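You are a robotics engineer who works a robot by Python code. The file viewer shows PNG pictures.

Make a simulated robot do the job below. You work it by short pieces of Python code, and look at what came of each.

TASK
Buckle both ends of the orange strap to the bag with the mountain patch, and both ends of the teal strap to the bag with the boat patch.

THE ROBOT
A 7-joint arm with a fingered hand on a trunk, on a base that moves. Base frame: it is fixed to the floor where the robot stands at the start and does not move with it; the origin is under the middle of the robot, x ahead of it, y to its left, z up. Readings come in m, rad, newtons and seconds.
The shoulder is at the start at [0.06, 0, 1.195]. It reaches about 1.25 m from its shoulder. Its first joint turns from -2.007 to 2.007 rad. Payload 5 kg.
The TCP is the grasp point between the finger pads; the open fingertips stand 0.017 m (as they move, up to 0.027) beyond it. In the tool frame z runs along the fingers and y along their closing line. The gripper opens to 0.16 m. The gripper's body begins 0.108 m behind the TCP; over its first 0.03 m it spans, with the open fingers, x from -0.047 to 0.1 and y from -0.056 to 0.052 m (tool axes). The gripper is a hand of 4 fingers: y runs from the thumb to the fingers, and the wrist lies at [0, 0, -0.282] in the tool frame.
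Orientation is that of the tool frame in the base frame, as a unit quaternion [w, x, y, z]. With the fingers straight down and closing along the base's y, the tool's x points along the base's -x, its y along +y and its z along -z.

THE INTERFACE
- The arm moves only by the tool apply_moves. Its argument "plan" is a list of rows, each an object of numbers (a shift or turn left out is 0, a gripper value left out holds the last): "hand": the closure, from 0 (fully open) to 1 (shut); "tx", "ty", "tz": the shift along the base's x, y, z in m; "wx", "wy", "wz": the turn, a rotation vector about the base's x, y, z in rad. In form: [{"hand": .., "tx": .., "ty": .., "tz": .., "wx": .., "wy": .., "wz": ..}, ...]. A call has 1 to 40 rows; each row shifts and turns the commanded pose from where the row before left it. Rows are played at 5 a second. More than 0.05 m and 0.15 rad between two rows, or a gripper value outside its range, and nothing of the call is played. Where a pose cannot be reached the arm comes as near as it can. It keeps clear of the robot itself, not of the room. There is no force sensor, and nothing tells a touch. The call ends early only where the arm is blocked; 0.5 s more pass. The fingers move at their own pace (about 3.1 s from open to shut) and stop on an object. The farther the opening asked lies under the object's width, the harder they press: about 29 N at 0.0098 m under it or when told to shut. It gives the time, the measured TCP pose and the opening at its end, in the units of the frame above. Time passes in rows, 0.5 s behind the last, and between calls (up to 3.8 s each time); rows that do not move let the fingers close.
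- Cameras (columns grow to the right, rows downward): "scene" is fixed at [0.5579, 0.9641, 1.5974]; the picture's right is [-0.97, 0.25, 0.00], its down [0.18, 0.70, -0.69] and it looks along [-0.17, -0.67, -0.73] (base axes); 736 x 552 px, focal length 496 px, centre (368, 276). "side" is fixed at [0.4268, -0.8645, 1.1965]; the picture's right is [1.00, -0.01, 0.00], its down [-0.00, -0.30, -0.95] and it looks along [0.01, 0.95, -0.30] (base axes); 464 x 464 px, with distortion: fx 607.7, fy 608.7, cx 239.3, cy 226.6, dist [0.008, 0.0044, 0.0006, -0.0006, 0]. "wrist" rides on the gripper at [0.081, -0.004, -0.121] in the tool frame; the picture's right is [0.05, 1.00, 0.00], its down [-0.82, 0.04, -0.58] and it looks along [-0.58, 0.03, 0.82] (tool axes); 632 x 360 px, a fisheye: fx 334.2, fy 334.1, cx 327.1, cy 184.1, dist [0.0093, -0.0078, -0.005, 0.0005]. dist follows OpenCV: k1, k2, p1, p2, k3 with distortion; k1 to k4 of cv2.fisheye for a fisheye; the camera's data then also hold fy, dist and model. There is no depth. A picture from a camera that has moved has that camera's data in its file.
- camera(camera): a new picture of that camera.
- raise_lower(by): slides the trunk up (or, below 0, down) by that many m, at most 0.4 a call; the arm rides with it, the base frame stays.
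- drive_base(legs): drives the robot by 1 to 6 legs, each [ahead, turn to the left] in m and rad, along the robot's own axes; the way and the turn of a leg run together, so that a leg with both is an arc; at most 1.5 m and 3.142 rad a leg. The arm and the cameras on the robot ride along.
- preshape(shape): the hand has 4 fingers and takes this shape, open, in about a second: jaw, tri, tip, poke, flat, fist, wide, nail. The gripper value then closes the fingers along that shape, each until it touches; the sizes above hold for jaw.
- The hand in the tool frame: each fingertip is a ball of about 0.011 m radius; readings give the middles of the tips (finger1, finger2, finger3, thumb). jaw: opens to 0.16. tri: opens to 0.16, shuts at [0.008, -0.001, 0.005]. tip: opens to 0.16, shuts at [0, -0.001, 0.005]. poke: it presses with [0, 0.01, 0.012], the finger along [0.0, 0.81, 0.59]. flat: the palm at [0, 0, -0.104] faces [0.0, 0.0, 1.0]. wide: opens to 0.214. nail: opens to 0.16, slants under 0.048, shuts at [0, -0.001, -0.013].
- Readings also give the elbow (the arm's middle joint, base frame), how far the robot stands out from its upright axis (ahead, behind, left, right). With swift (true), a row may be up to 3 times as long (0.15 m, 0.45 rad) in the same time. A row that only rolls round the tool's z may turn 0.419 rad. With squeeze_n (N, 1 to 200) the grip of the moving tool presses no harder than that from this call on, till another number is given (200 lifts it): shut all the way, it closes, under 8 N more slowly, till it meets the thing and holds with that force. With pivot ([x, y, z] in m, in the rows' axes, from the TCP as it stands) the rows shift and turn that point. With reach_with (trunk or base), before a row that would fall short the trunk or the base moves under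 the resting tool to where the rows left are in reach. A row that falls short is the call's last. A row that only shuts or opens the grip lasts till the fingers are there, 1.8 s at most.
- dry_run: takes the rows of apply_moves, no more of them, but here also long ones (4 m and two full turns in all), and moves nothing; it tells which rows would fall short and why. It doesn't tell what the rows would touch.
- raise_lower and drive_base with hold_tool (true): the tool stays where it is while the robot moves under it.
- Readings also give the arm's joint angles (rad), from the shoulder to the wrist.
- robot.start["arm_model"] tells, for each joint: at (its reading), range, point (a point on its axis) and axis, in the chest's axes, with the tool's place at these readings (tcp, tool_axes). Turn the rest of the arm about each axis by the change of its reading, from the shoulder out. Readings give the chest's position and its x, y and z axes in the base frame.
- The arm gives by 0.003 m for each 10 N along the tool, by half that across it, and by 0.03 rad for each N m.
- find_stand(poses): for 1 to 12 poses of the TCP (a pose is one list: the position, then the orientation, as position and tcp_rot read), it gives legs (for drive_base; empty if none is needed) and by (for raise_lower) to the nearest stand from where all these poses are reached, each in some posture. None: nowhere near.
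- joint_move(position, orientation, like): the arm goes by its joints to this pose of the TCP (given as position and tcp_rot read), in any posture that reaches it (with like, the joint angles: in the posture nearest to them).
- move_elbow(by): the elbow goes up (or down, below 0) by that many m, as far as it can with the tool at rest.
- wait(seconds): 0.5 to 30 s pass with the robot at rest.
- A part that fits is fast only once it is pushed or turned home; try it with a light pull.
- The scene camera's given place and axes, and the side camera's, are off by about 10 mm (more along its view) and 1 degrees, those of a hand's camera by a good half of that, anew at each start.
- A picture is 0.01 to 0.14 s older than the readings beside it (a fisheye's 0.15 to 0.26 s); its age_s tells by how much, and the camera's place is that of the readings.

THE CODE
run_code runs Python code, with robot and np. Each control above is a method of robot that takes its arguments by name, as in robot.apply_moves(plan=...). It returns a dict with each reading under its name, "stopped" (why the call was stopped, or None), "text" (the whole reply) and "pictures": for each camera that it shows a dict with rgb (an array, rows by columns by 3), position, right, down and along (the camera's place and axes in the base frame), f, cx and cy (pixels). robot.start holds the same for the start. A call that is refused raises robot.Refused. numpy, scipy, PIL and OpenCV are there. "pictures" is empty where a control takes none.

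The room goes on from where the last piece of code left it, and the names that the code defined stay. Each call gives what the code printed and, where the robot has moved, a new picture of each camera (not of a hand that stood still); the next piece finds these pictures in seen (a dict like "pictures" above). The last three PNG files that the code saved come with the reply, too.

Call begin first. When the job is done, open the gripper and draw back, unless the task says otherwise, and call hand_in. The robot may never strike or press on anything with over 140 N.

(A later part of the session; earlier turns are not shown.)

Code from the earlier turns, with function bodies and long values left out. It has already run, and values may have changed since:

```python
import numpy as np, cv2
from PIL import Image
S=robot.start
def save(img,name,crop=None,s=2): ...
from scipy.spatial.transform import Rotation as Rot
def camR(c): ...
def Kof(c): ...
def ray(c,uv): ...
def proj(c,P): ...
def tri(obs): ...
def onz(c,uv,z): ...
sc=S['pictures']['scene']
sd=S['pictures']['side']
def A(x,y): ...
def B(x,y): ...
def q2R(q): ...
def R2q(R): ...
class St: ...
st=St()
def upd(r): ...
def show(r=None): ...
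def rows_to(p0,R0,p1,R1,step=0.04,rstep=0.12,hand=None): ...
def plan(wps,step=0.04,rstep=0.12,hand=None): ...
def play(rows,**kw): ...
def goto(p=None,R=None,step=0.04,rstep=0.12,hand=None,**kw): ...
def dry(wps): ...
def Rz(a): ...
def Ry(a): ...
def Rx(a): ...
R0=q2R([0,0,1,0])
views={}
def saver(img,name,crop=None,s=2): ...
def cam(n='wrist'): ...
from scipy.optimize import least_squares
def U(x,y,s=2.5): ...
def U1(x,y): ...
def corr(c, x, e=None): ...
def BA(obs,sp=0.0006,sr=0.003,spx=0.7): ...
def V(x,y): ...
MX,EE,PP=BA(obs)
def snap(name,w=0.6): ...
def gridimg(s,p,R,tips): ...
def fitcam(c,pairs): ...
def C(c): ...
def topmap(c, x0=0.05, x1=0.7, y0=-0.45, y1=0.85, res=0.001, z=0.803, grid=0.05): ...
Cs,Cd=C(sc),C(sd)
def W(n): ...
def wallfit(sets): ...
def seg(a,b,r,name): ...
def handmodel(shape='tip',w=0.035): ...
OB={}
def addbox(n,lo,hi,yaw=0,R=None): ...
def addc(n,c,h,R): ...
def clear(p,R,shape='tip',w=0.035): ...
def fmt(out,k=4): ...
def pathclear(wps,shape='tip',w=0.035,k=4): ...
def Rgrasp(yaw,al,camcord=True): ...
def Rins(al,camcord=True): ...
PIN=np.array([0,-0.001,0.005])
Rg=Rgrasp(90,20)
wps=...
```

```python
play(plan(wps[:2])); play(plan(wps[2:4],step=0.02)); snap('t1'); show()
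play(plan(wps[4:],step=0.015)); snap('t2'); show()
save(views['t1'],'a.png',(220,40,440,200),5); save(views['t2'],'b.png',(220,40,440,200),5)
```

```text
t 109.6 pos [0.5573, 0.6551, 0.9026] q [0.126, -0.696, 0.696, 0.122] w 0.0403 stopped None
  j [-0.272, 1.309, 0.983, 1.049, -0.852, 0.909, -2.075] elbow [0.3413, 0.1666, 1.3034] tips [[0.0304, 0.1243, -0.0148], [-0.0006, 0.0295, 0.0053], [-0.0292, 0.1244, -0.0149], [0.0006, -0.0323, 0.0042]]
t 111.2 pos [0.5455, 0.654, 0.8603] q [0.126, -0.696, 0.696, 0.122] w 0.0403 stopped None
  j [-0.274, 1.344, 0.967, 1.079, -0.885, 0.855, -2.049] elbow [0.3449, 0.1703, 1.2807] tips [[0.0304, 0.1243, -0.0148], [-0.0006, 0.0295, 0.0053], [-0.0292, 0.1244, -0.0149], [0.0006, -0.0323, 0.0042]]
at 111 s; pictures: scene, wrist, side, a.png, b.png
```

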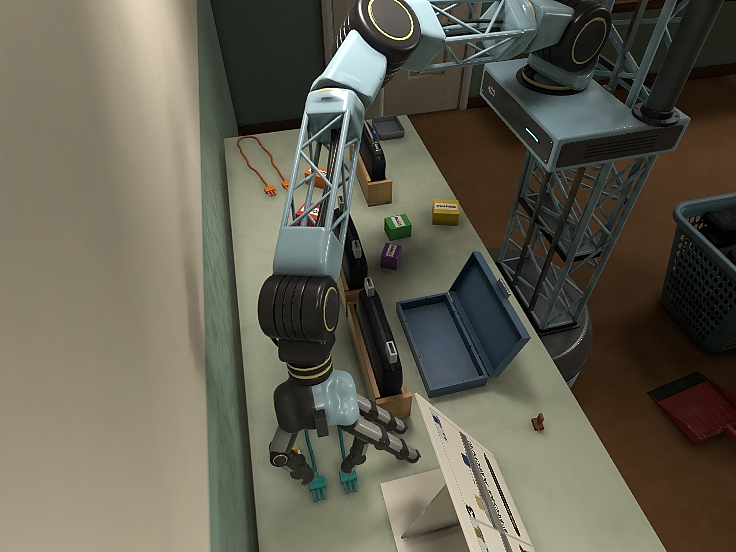

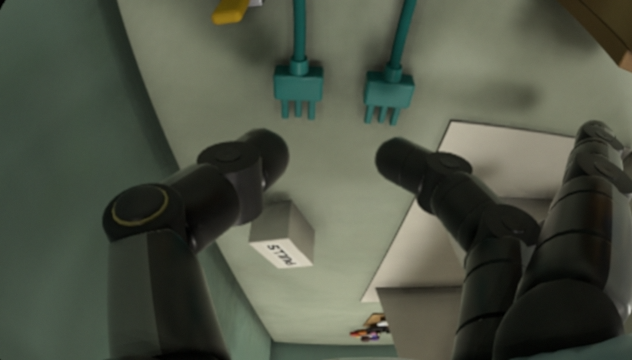

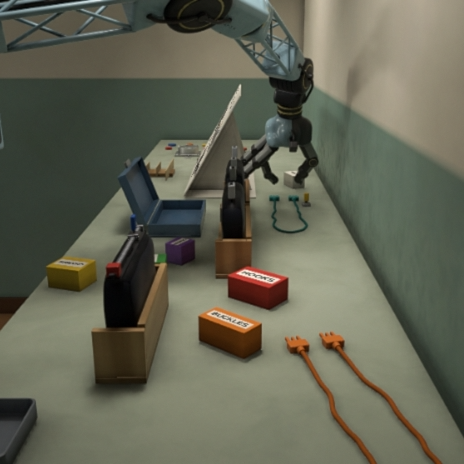

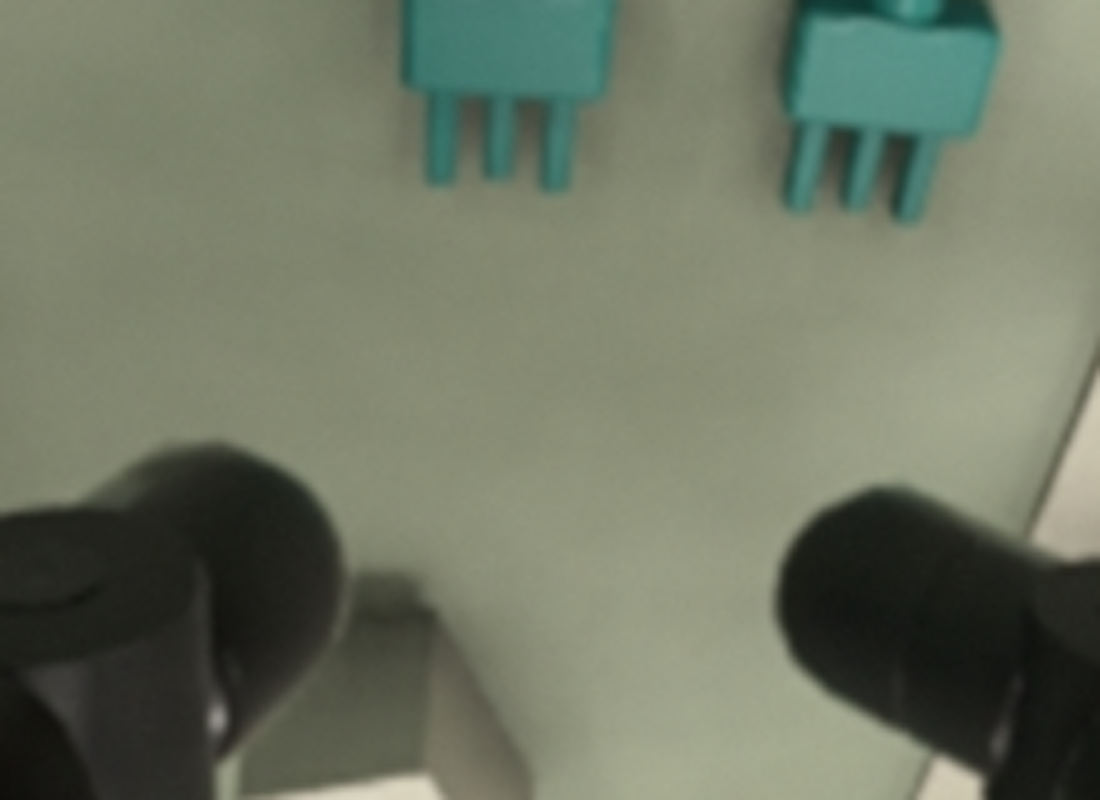

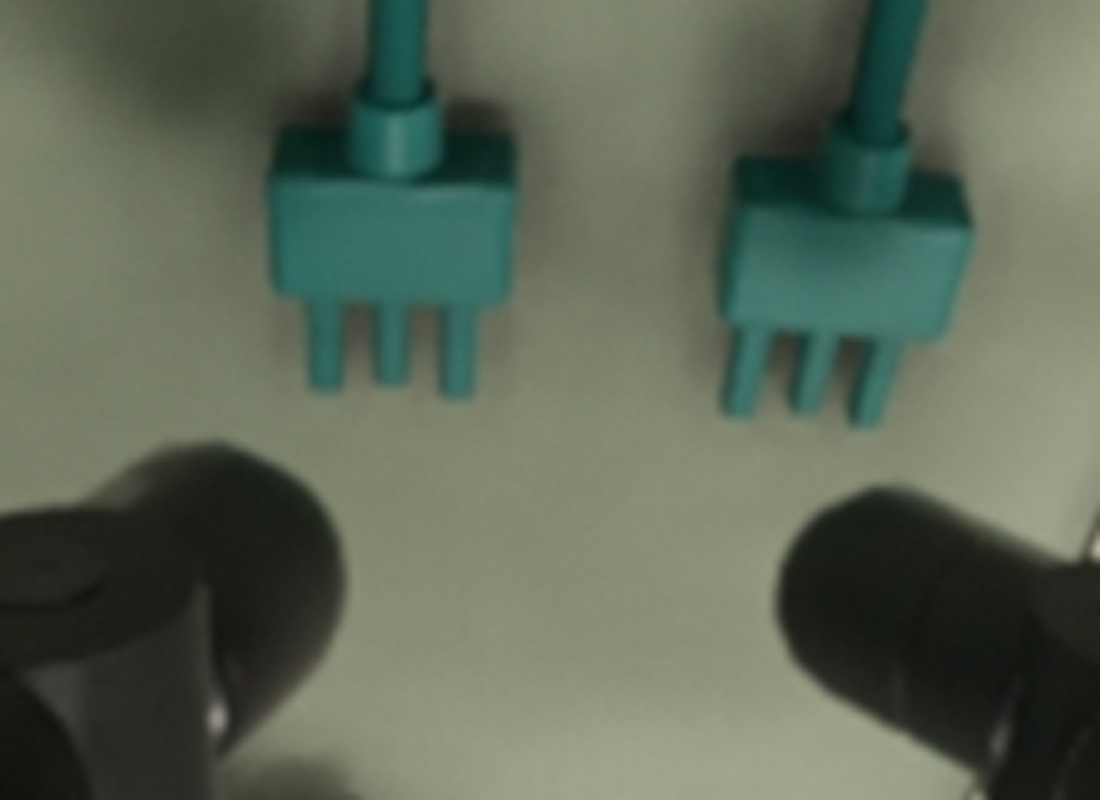

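```python
def boxpiece(c,h,cls):
    c,h=np.array(c,float),np.array(h,float); F=[]
    for ax in range(3):
        for s in (1,-1):
            n=np.zeros(3);n[ax]=s; u=np.zeros(3);u[(ax+1)%3]=h[(ax+1)%3]; v=np.zeros(3);v[(ax+2)%3]=h[(ax+2)%3]
            m=c+n*h; F.append((np.array([m+u+v,m+u-v,m-u-v,m-u+v]),n,cls+ax))
    return c,F
def cylpiece(y0,y1,r,cls,N=12):
    a=np.arange(N+1)*2*np.pi/N; P=np.c_[r*np.cos(a),np.zeros(N+1),r*np.sin(a)]; F=[]; e0,e1=np.array([0,y0,0]),np.array([0,y1,0])
    for i in range(N):
        n=P[i]+P[i+1]; F.append((np.array([P[i]+e0,P[i+1]+e0,P[i+1]+e1,P[i]+e1]),n/np.linalg.norm(n),cls))
    F.append((P[:N]+e0,np.array([0,-1.,0]),cls+1)); return (e0+e1)/2,F
DIM=dict(W=.026,L=.016,T=.011,pl=.017,pm=.016,pw=.0035,pt=.004,ps=.0075,nr=.004,nl=.008)
def plugpieces(d,cord=0.02):
    ps=[boxpiece((0,-d['L']/2,0),(d['W']/2,d['L']/2,d['T']/2),1)]
    for x,l in ((-d['ps'],d['pl']),(0,d['pm']),(d['ps'],d['pl'])): ps.append(boxpiece((x,l/2,0),(d['pw']/2,l/2,d['pt']/2),4))
    ps.append(cylpiece(-d['L']-d['nl'],-d['L'],d['nr'],7))
    if cord: ps.append(cylpiece(-d['L']-d['nl']-cord,-d['L']-d['nl'],0.0026,9))
    return ps
def render(c,R,t,d,crop,ss=6,cord=0.02):
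    x0,y0,x1,y1=crop; lab=np.zeros(((y1-y0)*ss,(x1-x0)*ss),np.uint8); e=R.T@(c['position']-t)
    ps=plugpieces(d,cord); pr=sorted(ps[1:4],key=lambda p:-abs(p[0][0]-e[0])); rear=ps[4:]
    order=(pr+[ps[0]]+rear) if e[1]<-d['L'] else ((rear[::-1]+[ps[0]]+pr) if e[1]>0 else (pr+rear+[ps[0]]))
    for _,F in order:
        for Vv,n,cls in F:
            if n@(e-Vv[0])>0:
                uv=(proj(c,t+Vv@R.T)-[x0,y0]+.5)*ss-.5
                cv2.fillConvexPoly(lab,np.round(uv*16).astype(np.int32),int(cls),cv2.LINE_8,4)
    return lab
def chroma(img,col):
    im=img.astype(np.float32)
    return (im[...,1]*0.6+im[...,2]*0.4-im[...,0]*0.99) if col=='teal' else (im[...,0]-im[...,1]*0.6-im[...,2]*0.4)
def prep(c,R,t,col,d=None,extra=None,pad=5):
    d=d or DIM
    uv=proj(c,t+np.array([[x,y,z] for x in(-.014,.014) for y in(-.025,.018) for z in(-.006,.006)])@R.T)
    H,Wd=c['rgb'].shape[:2]
    crop=(max(0,int(uv[:,0].min())-10),max(0,int(uv[:,1].min())-10),min(Wd,int(uv[:,0].max())+11),min(H,int(uv[:,1].max())+11))
    m=render(c,R,t,d,crop,1,0)>0; m=cv2.dilate(m.astype(np.uint8),cv2.getStructuringElement(cv2.MORPH_ELLIPSE,(2*pad+1,2*pad+1)))>0
    if extra is not None: m&=extra[crop[1]:crop[3],crop[0]:crop[2]]
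    return dict(c=c,crop=crop,m=m,f=chroma(c['rgb'],col)[crop[1]:crop[3],crop[0]:crop[2]])
def resid(v,R,t,d,sig=1.0,ss=6):
    lab=render(v['c'],R,t,d,v['crop'],ss); h,w=v['m'].shape
    cols=[cv2.GaussianBlur((lab==k).astype(np.float32).reshape(h,ss,w,ss).mean((1,3)),(0,0),sig)[v['m']] for k in range(1,11)]
    Am=np.array(cols).T; f=v['f'][v['m']]
    # face colours pulled weakly to their mean
    tot=Am.sum(1); X=np.c_[np.ones(len(f)),tot,Am]; reg=np.diag([0,0]+[1.5]*10)
    k=np.linalg.solve(X.T@X+reg+1e-6*np.eye(12),X.T@f); return (X@k-f)/max(abs(k[1]),10)
def GN(f,x0,steps,it=12,verbose=False):
    x=np.array(x0,float); steps=np.array(steps,float); r=f(x); lam=1e-2
    for _ in range(it):
        J=np.array([(f(x+np.eye(len(x))[i]*steps[i])-f(x-np.eye(len(x))[i]*steps[i]))/2 for i in range(len(x))]).T
        Hh=J.T@J; ok=False
        for _ in range(5):
            dx=-np.linalg.solve(Hh+lam*np.diag(np.diag(Hh))+1e-9*np.eye(len(x)),J.T@r); r2=f(x+dx*steps)
            if r2@r2<r@r: x=x+dx*steps; r=r2; lam/=4; ok=True; break
            lam*=6
        if not ok or np.abs(dx).max()<0.05: break
    sd=np.sqrt(np.diag(np.linalg.inv(Hh+1e-9*np.eye(len(x))))*(r@r)/len(r))*steps*2.5
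    return x,sd,np.sqrt(np.mean(r**2))
def overlay(c,R,t,d=None,s=7,pad=18):
    d=d or DIM
    uv=proj(c,t+np.array([[x,y,0] for x in(-.014,.014) for y in(-.025,.018)])@R.T); H,Wd=c['rgb'].shape[:2]
    crop=(max(0,int(uv[:,0].min())-pad),max(0,int(uv[:,1].min())-pad),min(Wd,int(uv[:,0].max())+pad),min(H,int(uv[:,1].max())+pad))
    im=cv2.resize(np.ascontiguousarray(c['rgb'][crop[1]:crop[3],crop[0]:crop[2]]),None,fx=s,fy=s,interpolation=cv2.INTER_CUBIC)
    im=(255*(im/255.)**0.75).astype(np.uint8)
    lab=render(c,R,t,d,crop,s,0).astype(int); e=np.zeros(lab.shape,bool); e[1:]|=lab[1:]!=lab[:-1]; e[:,1:]|=lab[:,1:]!=lab[:,:-1]; im[e]=(255,255,0); return im
def mosaic(ims,name,ncol=3):
    h=max(i.shape[0] for i in ims); w=max(i.shape[1] for i in ims); nr=(len(ims)+ncol-1)//ncol; M=np.zeros((h*nr,w*min(ncol,len(ims)),3),np.uint8)
    for k,i in enumerate(ims): M[(k//ncol)*h:(k//ncol)*h+i.shape[0],(k%ncol)*w:(k%ncol)*w+i.shape[1]]=i
    Image.fromarray(M).save(name)
def flat(x,y,yaw,d=None): return Rz(yaw-90),np.array([x,y,0.8+(d or DIM)['T']/2])
def fitflat(c,x,y,yaw,col,d=None):
    d=d or DIM; p=np.array([x,y,yaw],float)
    for sig,pad in((2.5,12),(1.0,5)):
        v=prep(c,*flat(*p,d),col,d,pad=pad)
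        if sig>1.5: v['f']=cv2.GaussianBlur(v['f'],(0,0),2.3)
        p,sd,rms=GN(lambda q:resid(v,*flat(*q,d),d,sig),p,[3e-4,3e-4,0.7])
    return p,rms
import time; t0=time.time()
jobs=[('t2',(0.567,0.661,90),'teal'),('t2',(0.517,0.662,90),'teal'),('o1',(0.498,-0.141,102),'orange'),('o2',(0.498,-0.141,102),'orange'),('o3',(0.498,-0.141,102),'orange'),('o4',(0.498,-0.141,102),'orange')]
fits=[]
for n,p,col in jobs:
    q,rms=fitflat(C(views[n]),*p,col); print(n,q,rms,time.time()-t0); fits.append(q)
mosaic([overlay(C(views[n]),*flat(*q)) for (n,_,_),q in zip(jobs,fits)],'a.png')
```

```text
t2 [ 0.567   0.659  88.3419] 0.10964209944443952 0.6265332698822021
t2 [ 0.5167  0.6602 88.6671] 0.10965239177454451 1.4586646556854248
o1 [  0.4982  -0.1421 103.6137] 0.09892447770166875 2.1043288707733154
o2 [  0.4979  -0.1422 104.4023] 0.11689088660695386 2.7653353214263916
o3 [  0.498   -0.1405 102.6641] 0.0973119316886394 3.3157529830932617
o4 [  0.4991  -0.1407 103.6763] 0.1106171080406625 4.728806257247925
at 111 s; pictures: none, as the robot has not moved
```

```python
keys=list(DIM); vs_=[prep(C(views[n]),*flat(*q),col) for (n,_,col),q in zip(jobs,fits)]
def fd(x):
    d=dict(zip(keys,x[:10])); return np.concatenate([resid(v,*flat(*x[11+3*i:14+3*i],d),d,x[10]) for i,v in enumerate(vs_)])
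x,sdv,rms=GN(fd,np.r_[[DIM[k] for k in keys],1.0,np.ravel(fits)],[3e-4]*10+[0.1]+[3e-4,3e-4,0.7]*6,it=8)
print(dict(zip(keys,np.round(x[:10],5))),x[10],sdv[:11],rms); print(x[11:].reshape(-1,3))
DIM=dict(zip(keys,x[:10])); fits=x[11:].reshape(-1,3)
mosaic([overlay(C(views[n]),*flat(*q),s=6) for (n,_,_),q in zip(jobs,fits)],'plugfit.png')
```

```text
{'W': np.float64(0.0262), 'L': np.float64(0.01713), 'T': np.float64(0.00962), 'pl': np.float64(0.01766), 'pm': np.float64(0.01613), 'pw': np.float64(0.00323), 'pt': np.float64(0.0035), 'ps': np.float64(0.00801), 'nr': np.float64(0.00449), 'nl': np.float64(0.00756)} 1.676646350012249 [0.     0.0001 0.0001 0.0001 0.0001 0.     0.0001 0.     0.     0.0001 0.0195] 0.05896028628930524
[[  0.5671   0.6601  88.3619]
 [  0.5164   0.6613  88.8705]
 [  0.4982  -0.1416 103.4235]
 [  0.4983  -0.1416 103.8544]
 [  0.498   -0.1402 102.5557]
 [  0.4994  -0.1401 103.2258]]
at 111 s; pictures: plugfit.png
```

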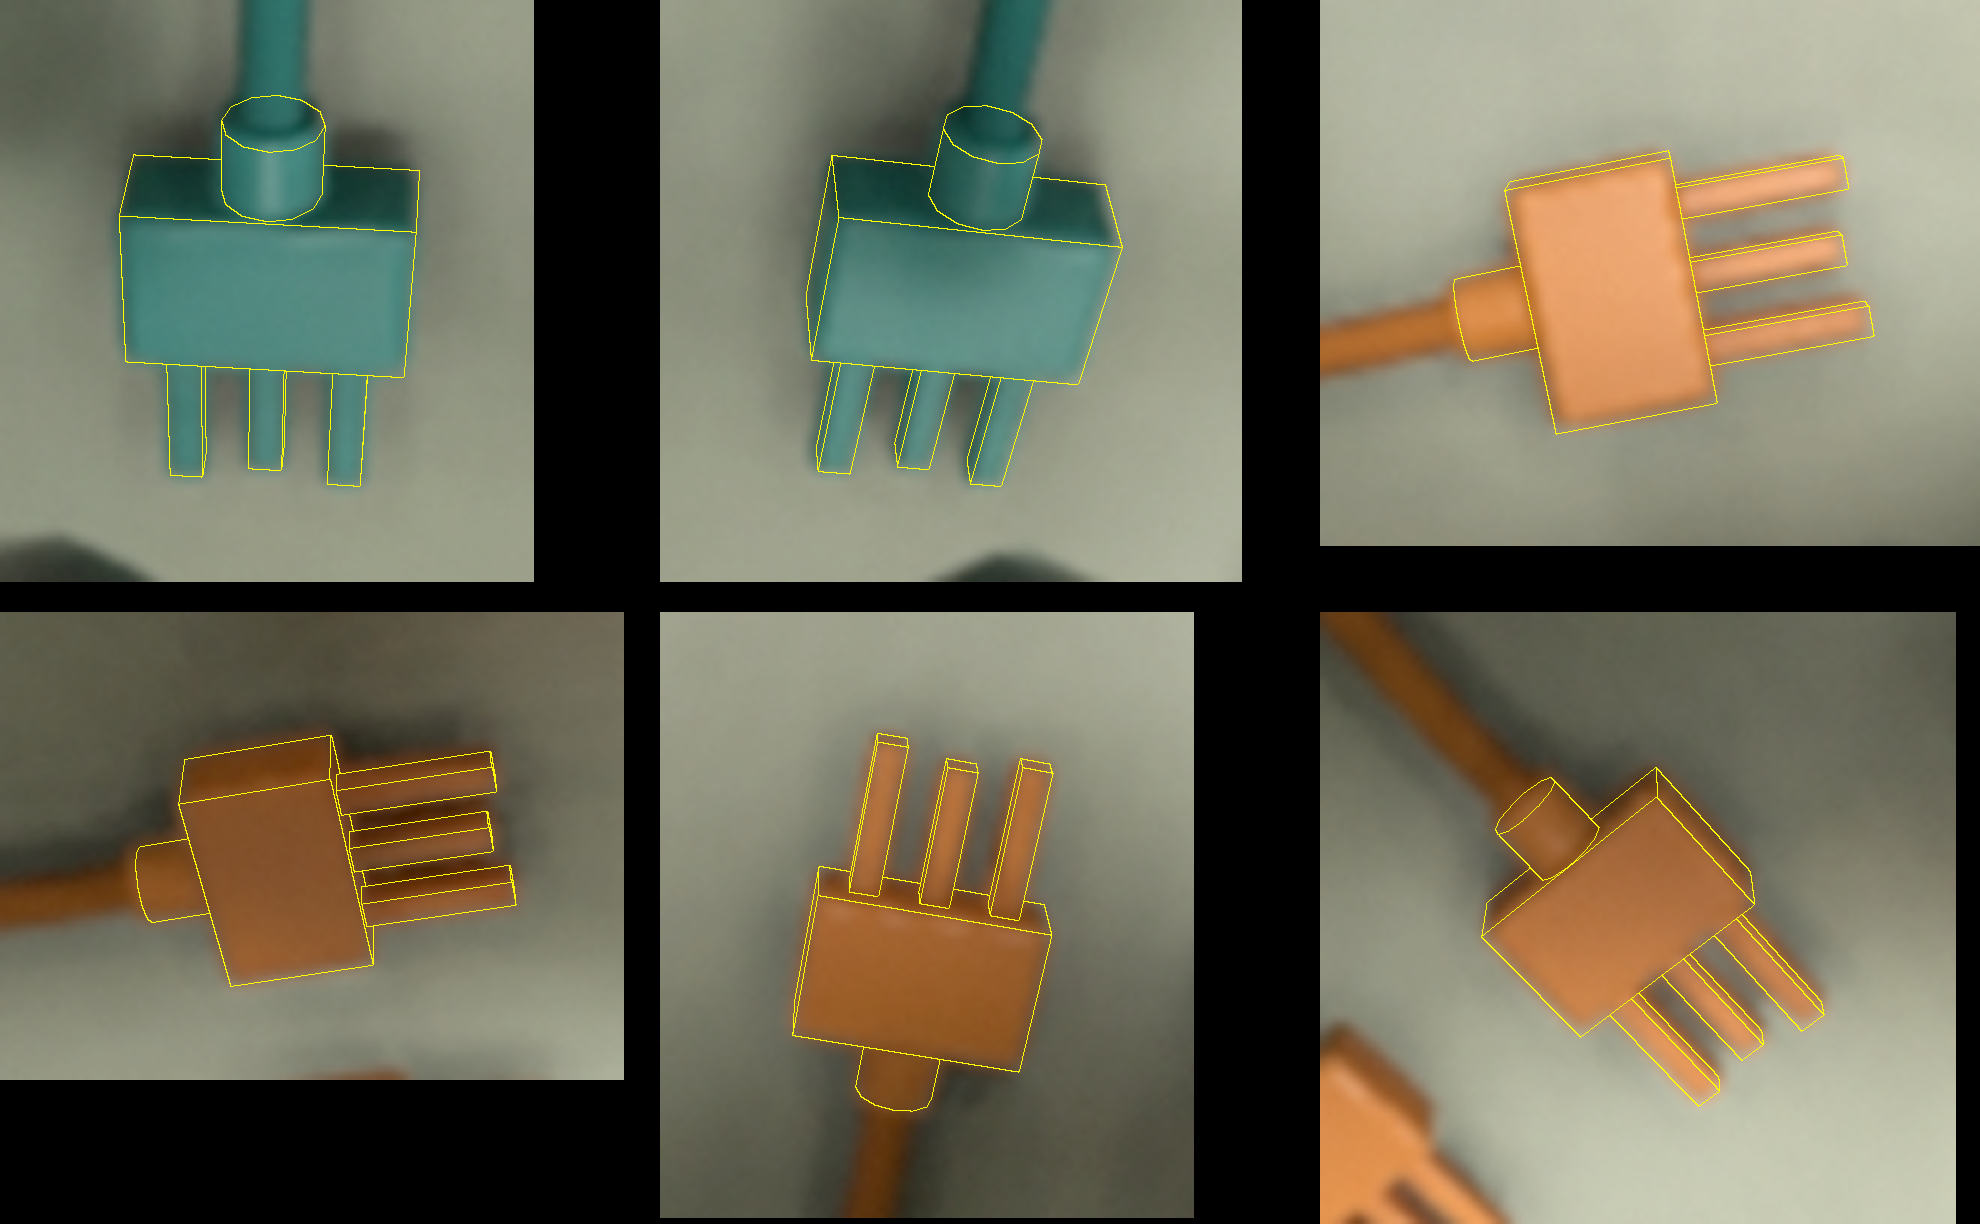

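```python
SIG=1.65
allv=[v for v in views.values() if 'tp' in v]
CP=np.mean([v['tR'].T@(v['position']-v['tp']) for v in allv],0)
CRm=Rot.from_matrix([v['tR'].T@camR(v).T for v in allv]).mean().as_matrix()
print(CP,np.std([v['tR'].T@(v['position']-v['tp']) for v in allv],0),np.std([Rot.from_matrix(CRm.T@v['tR'].T@camR(v).T).as_rotvec() for v in allv],0))
def toolcam(c):
    d=dict(c); d['position']=CP.copy(); d['right'],d['down'],d['along']=CRm.T; return corr(d,MX)
def toolpose(c):
    R=camR(c).T@CRm.T; return c['position']-R@CP,R
print(toolcam(views['t2'])['position'])
def drawballs(c,tips,crop,s=5):
    tc=toolcam(c); x0,y0,x1,y1=crop
    im=cv2.resize(np.ascontiguousarray(c['rgb'][y0:y1,x0:x1]),None,fx=s,fy=s,interpolation=cv2.INTER_CUBIC); im=(255*(im/255.)**0.7).astype(np.uint8)
    for t in tips:
        uv=(proj(tc,t)[0]-[x0,y0]+.5)*s-.5; r=334*0.011/np.linalg.norm(t-tc['position'])*s
        cv2.circle(im,tuple(np.round(uv).astype(int)),int(r),(255,0,0),1)
    return im
mosaic([drawballs(views[n],views[n]['tips'],(200,100,460,220)) for n in('t2','h_tip','h_nail')],'a.png',1)
for n in ('t1','t2'): print(toolpose(views[n])[0],views[n]['tp'])
```

```text
[ 0.0818 -0.0048 -0.1199] [0.001  0.0009 0.0006] [0.0013 0.0013 0.0009]
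[ 0.0791 -0.0071 -0.1284]
[0.5574 0.6531 0.9018] [0.5573 0.6551 0.9026]
[0.5465 0.6544 0.8603] [0.5455 0.654  0.8603]
at 111 s; pictures: a.png
```

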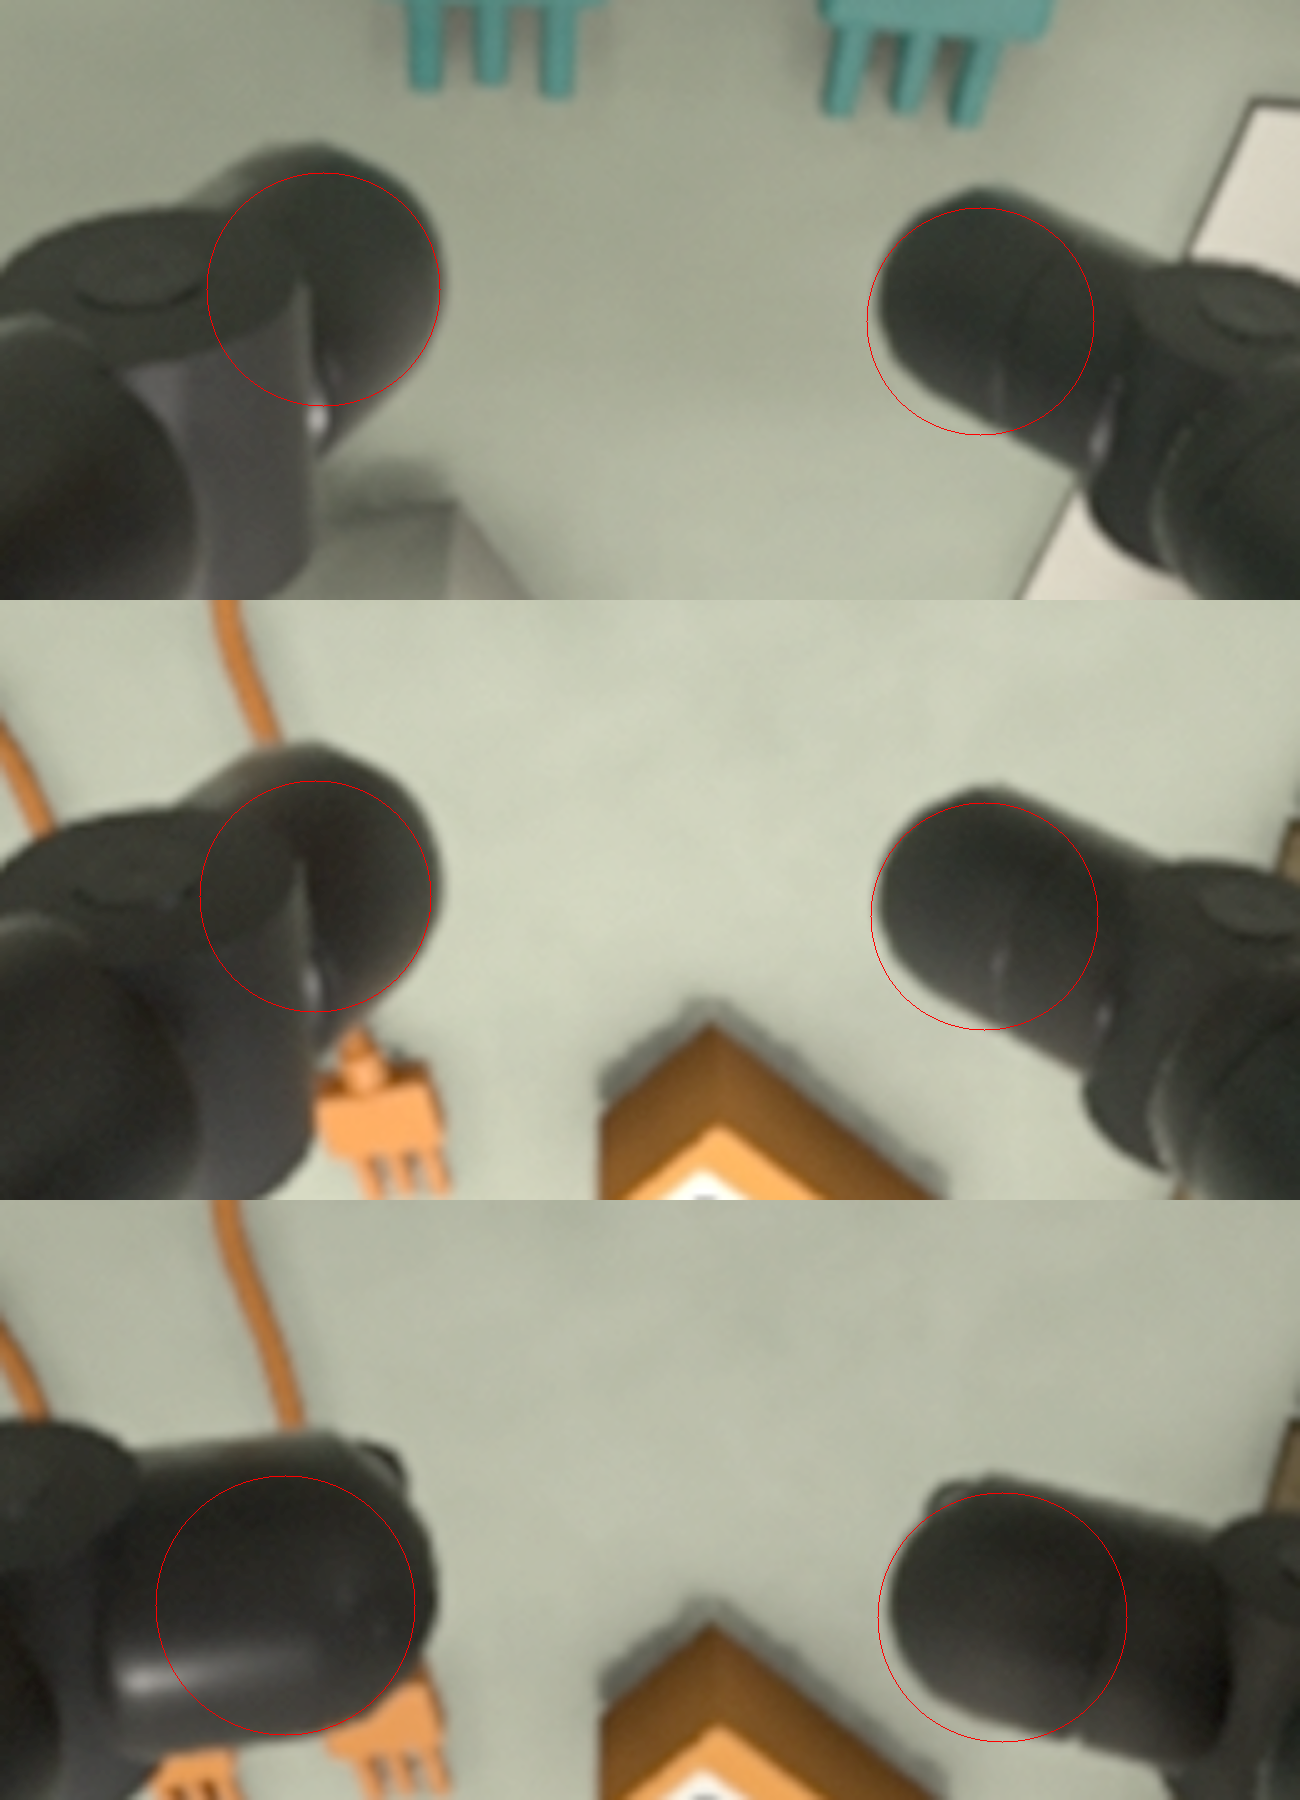

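```python
PINV=np.array([0.0015,-0.0004,0.0061])   # middle between the two balls in the camera-derived tool frame
def fitflat(c,x,y,yaw,col,d=None,extra=None,coarse=True):
    d=d or DIM; p=np.array([x,y,yaw],float)
    for sig,pad in(((3.0,12),(SIG,5)) if coarse else ((SIG,5),)):
        v=prep(c,*flat(*p,d),col,d,pad=pad,extra=extra)
        if sig>2: v['f']=cv2.GaussianBlur(v['f'],(0,0),2.5)
        p,sd,rms=GN(lambda q:resid(v,*flat(*q,d),d,sig),p,[3e-4,3e-4,0.7])
    return p,rms
def darkmask(c,grow=3):
    g=cv2.GaussianBlur(c['rgb'].astype(np.float32),(0,0),0.8)
    dk=((g.max(2)<62)&((g.max(2)-g.min(2))<14)).astype(np.uint8)
    dk=cv2.morphologyEx(dk,cv2.MORPH_OPEN,np.ones((5,5),np.uint8))
    return cv2.dilate(dk,cv2.getStructuringElement(cv2.MORPH_ELLIPSE,(2*grow+1,2*grow+1)))==0
def rel(d=(0,0,0),w=(0,0,0),step=0.01,rstep=0.08,hand=None,**kw):
    return play(rows_to(np.zeros(3),np.eye(3),np.array(d,float),Rot.from_rotvec(w).as_matrix(),step,rstep,hand),**kw)
def servo(c,p,R,step=0.01,rstep=0.08,**kw):
    p0,R_=toolpose(c); return rel(np.array(p)-p0,Rot.from_matrix(R@R_.T).as_rotvec(),step,rstep,**kw)
def pinchpose(q,al,cc,h,back=0.0105,side=0.0):
    R=Rgrasp(q[2],al,cc); a=np.array([np.cos(np.radians(q[2])),np.sin(np.radians(q[2])),0])
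    P=np.array([q[0],q[1],0.8115+h])-a*back+R[:,1]*side; return P-R@PINV,R
q=fits[1]; p,R=pinchpose(q,20,True,0.02,side=0.001); print(fmt(clear(p,R)))
play([{'hand':0.80}]+[{}]*3)
servo(views['t2'],p,R); c=snap('t3'); show()
q,rms=fitflat(C(c),*q,'teal',extra=darkmask(c)); print(q,rms,toolpose(c)[0],p)
mosaic([overlay(C(c),*flat(*q),pad=45,s=6)],'a.png')
```

```text
standM 0.013(spare), bagM 0.021(spare), table 0.030(sparetip), boardbase 0.030(fingertip)
t 114.4 pos [0.5121, 0.6499, 0.8356] q [0.122, -0.69, 0.703, 0.121] w 0.0336 stopped None
  j [-0.269, 1.323, 0.925, 1.189, -0.902, 0.78, -1.958] elbow [0.3441, 0.1636, 1.2892] tips [[0.0304, 0.1243, -0.0148], [-0.0005, 0.0264, 0.0061], [-0.0292, 0.1244, -0.0149], [-0.0001, -0.0285, 0.0038]]
[ 0.5164  0.6621 88.5834] 0.06625217137799543 [0.5127 0.6499 0.837 ] [0.5148 0.6501 0.8377]
at 114 s; pictures: scene, wrist, side, a.png
```

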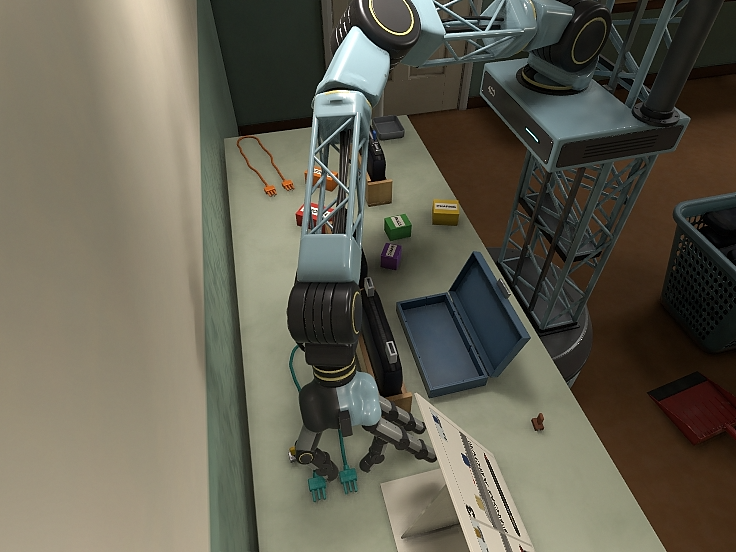

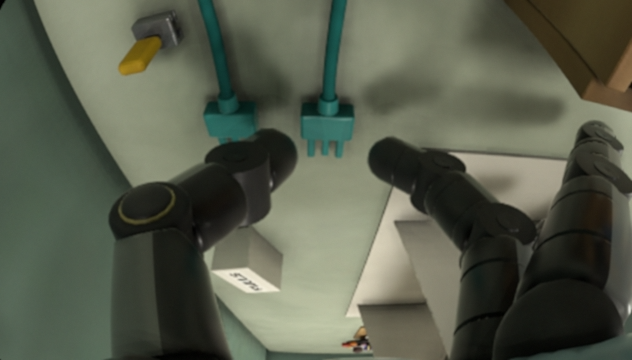

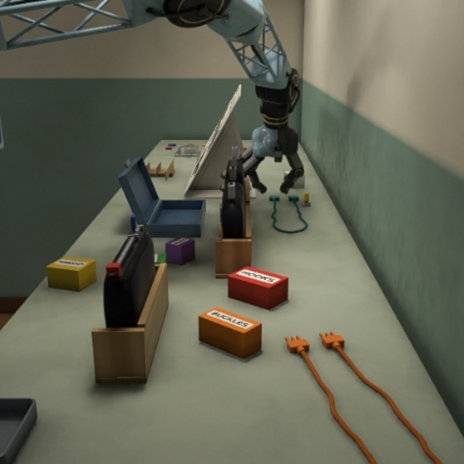

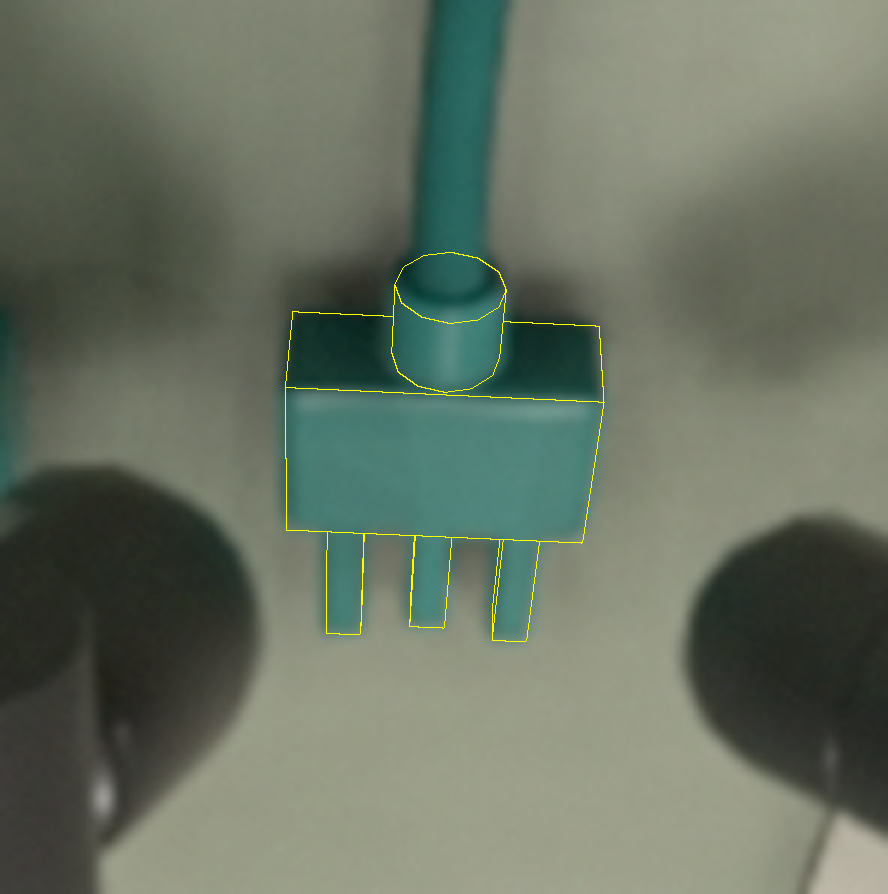

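```python
tc=toolcam(c)
for uv in ((297,157),(368,160)):
    o,d=ray(tc,uv); print(o+d*np.linalg.norm(PINV-o)/(d@((PINV-o)/np.linalg.norm(PINV-o))))
def fitfree(c,q,col,z=None):
    p=np.r_[q[:2],z or 0.8+DIM['T']/2,q[2]]
    v=prep(C(c),Rz(p[3]-90),p[:3],col,extra=darkmask(c),pad=6)
    p,sd,rms=GN(lambda x:resid(v,Rz(x[3]-90),x[:3],DIM,SIG),p,[3e-4,3e-4,3e-4,0.7]); return p,rms
def report(c,q,col):
    q,rms=fitflat(C(c),*q,col,extra=darkmask(c),coarse=False); f,r2=fitfree(c,q,col); tp,tR=toolpose(c); pin=tp+tR@PINV
    a=np.array([np.cos(np.radians(q[2])),np.sin(np.radians(q[2])),0]); s=np.cross(a,[0,0,1]); d=pin-flat(*q)[1]; d2=pin-f[:3]
    print('q',q,'rms %.3f'%rms,'pinch: back %.4f right %.4f z %.4f | free: back %.4f right %.4f above axis %.4f'%(-d@a,d@s,pin[2],-d2@a,d2@s,d2[2]),'uv',proj(C(c),flat(*q)[1])[0].round(2),'tcpz',c['tp'][2]); return q
p,R=pinchpose(q,20,True,0.006,side=0.001); servo(c,p,R,step=0.005); c=snap('t4'); q=report(c,q,'teal')
```

```text
[ 0.0002 -0.0172  0.0062]
[0.0009 0.0159 0.005 ]
q [ 0.5164  0.6597 88.7783] rms 0.069 pinch: back 0.0081 right 0.0003 z 0.8163 | free: back 0.0081 right 0.0003 above axis 0.0115 uv [332.77 149.25] tcpz 0.8238
at 116 s; pictures: scene, wrist, side
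```

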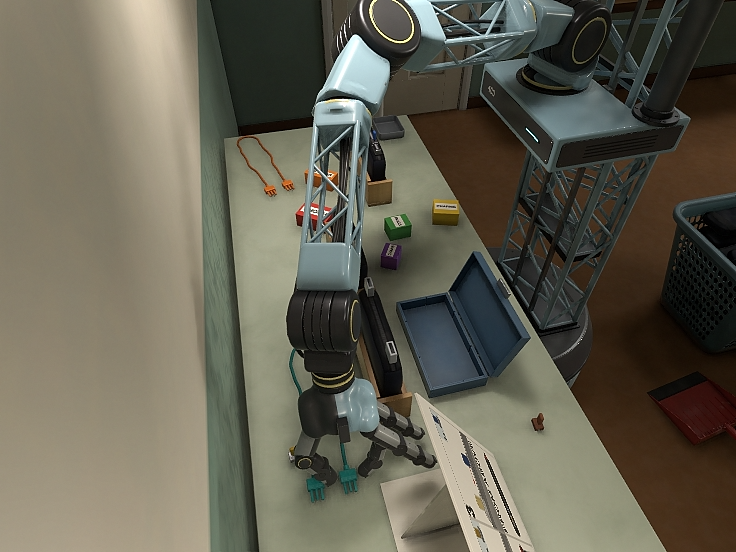

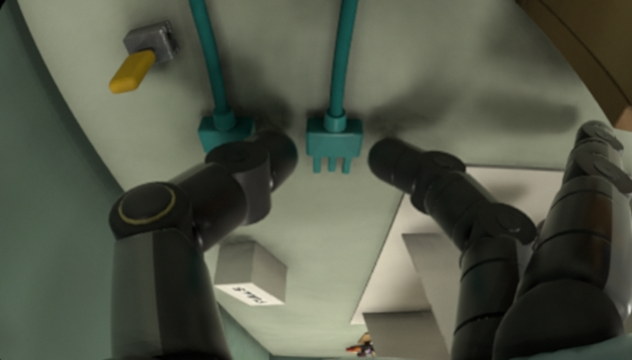

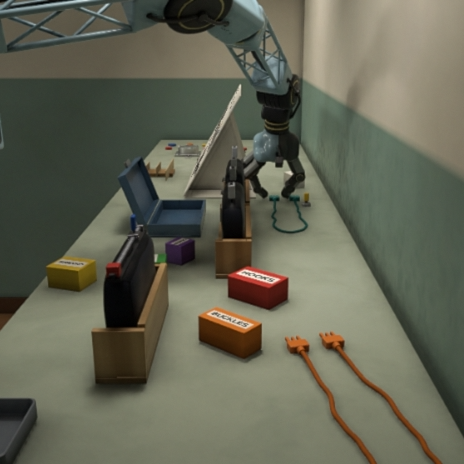

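```python
rel((0,-0.0015,-0.002)); c=snap('t5',0.5); q=report(c,q,'teal')
for i in range(3):
    rel((0,0,-0.0015)); c=snap('t6',0.5); q=report(c,q,'teal'); print(c['tips'][[1,3]].ravel(),st.r['stopped'])
save(c,'a.png',(200,80,460,220),5)
```

```text
q [ 0.5164  0.6607 88.8591] rms 0.071 pinch: back 0.0120 right -0.0000 z 0.8157 | free: back 0.0100 right -0.0001 above axis 0.0093 uv [331.71 155.01] tcpz 0.8203
q [ 0.5158  0.6613 88.8504] rms 0.070 pinch: back 0.0121 right 0.0001 z 0.8152 | free: back 0.0101 right -0.0000 above axis 0.0087 uv [331.98 155.98] tcpz 0.8211
[-0.0005  0.0264  0.0061  0.0004 -0.0279  0.0045] None
q [ 0.5171  0.6611 88.7623] rms 0.066 pinch: back 0.0112 right 0.0002 z 0.8145 | free: back 0.0102 right 0.0002 above axis 0.0089 uv [332.51 155.84] tcpz 0.8212
[-0.0005  0.0264  0.0061  0.0004 -0.0279  0.0045] None
q [ 0.5158  0.6608 88.8655] rms 0.068 pinch: back 0.0110 right -0.0002 z 0.8139 | free: back 0.0099 right -0.0002 above axis 0.0082 uv [331.67 156.41] tcpz 0.8207
[-0.0005  0.0264  0.0061 -0.0005 -0.0293  0.0037] None
at 120 s; pictures: scene, wrist, side, a.png
```

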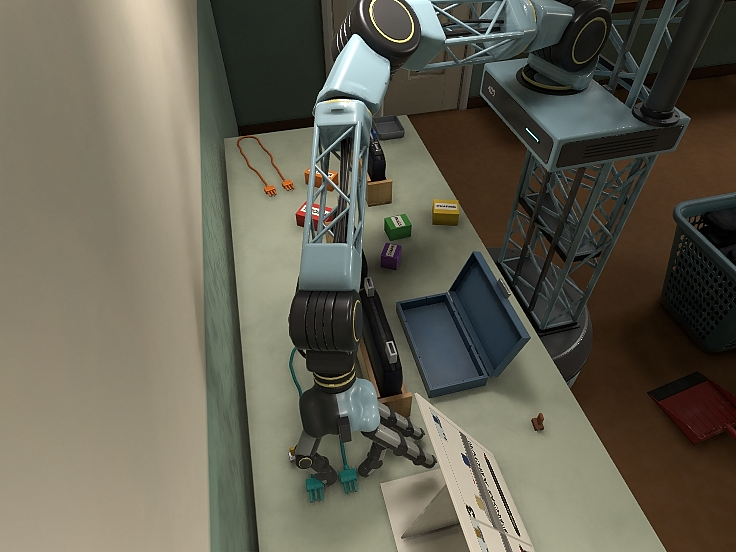

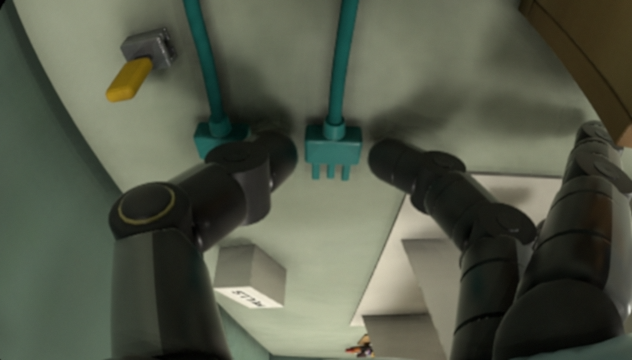

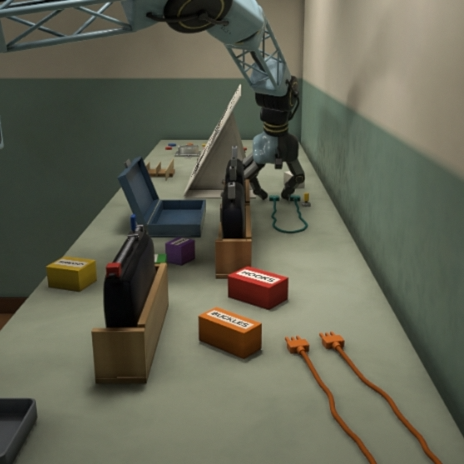

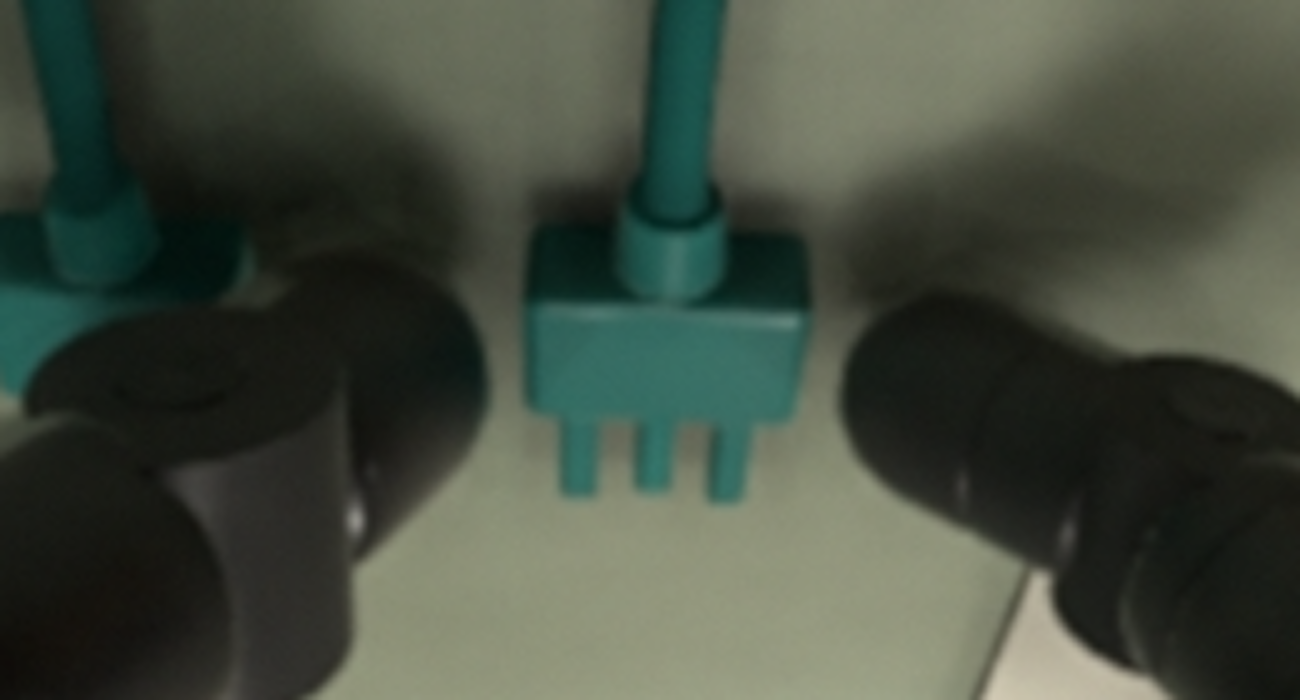

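```python
print(c['tips'])
rel((0,0,0.0015)); c=snap('t7',0.5); q=report(c,q,'teal'); print(c['tips'])
s=cam('side'); save(s,'a.png',(240,150,330,220),12); s=cam('scene'); save(s,'b.png',(280,400,450,520),7)
```

```text
[[ 0.0304  0.1243 -0.0148]
 [-0.0005  0.0264  0.0061]
 [-0.0292  0.1244 -0.0149]
 [-0.0005 -0.0293  0.0037]]
q [ 0.5158  0.6608 88.8575] rms 0.064 pinch: back 0.0109 right -0.0003 z 0.8141 | free: back 0.0097 right -0.0003 above axis 0.0083 uv [331.47 156.06] tcpz 0.8209
[[ 0.0304  0.1243 -0.0148]
 [-0.0005  0.0264  0.0061]
 [-0.0292  0.1244 -0.0149]
 [-0.0005 -0.0293  0.0037]]
at 121 s; pictures: scene, wrist, side, a.png, b.png
```

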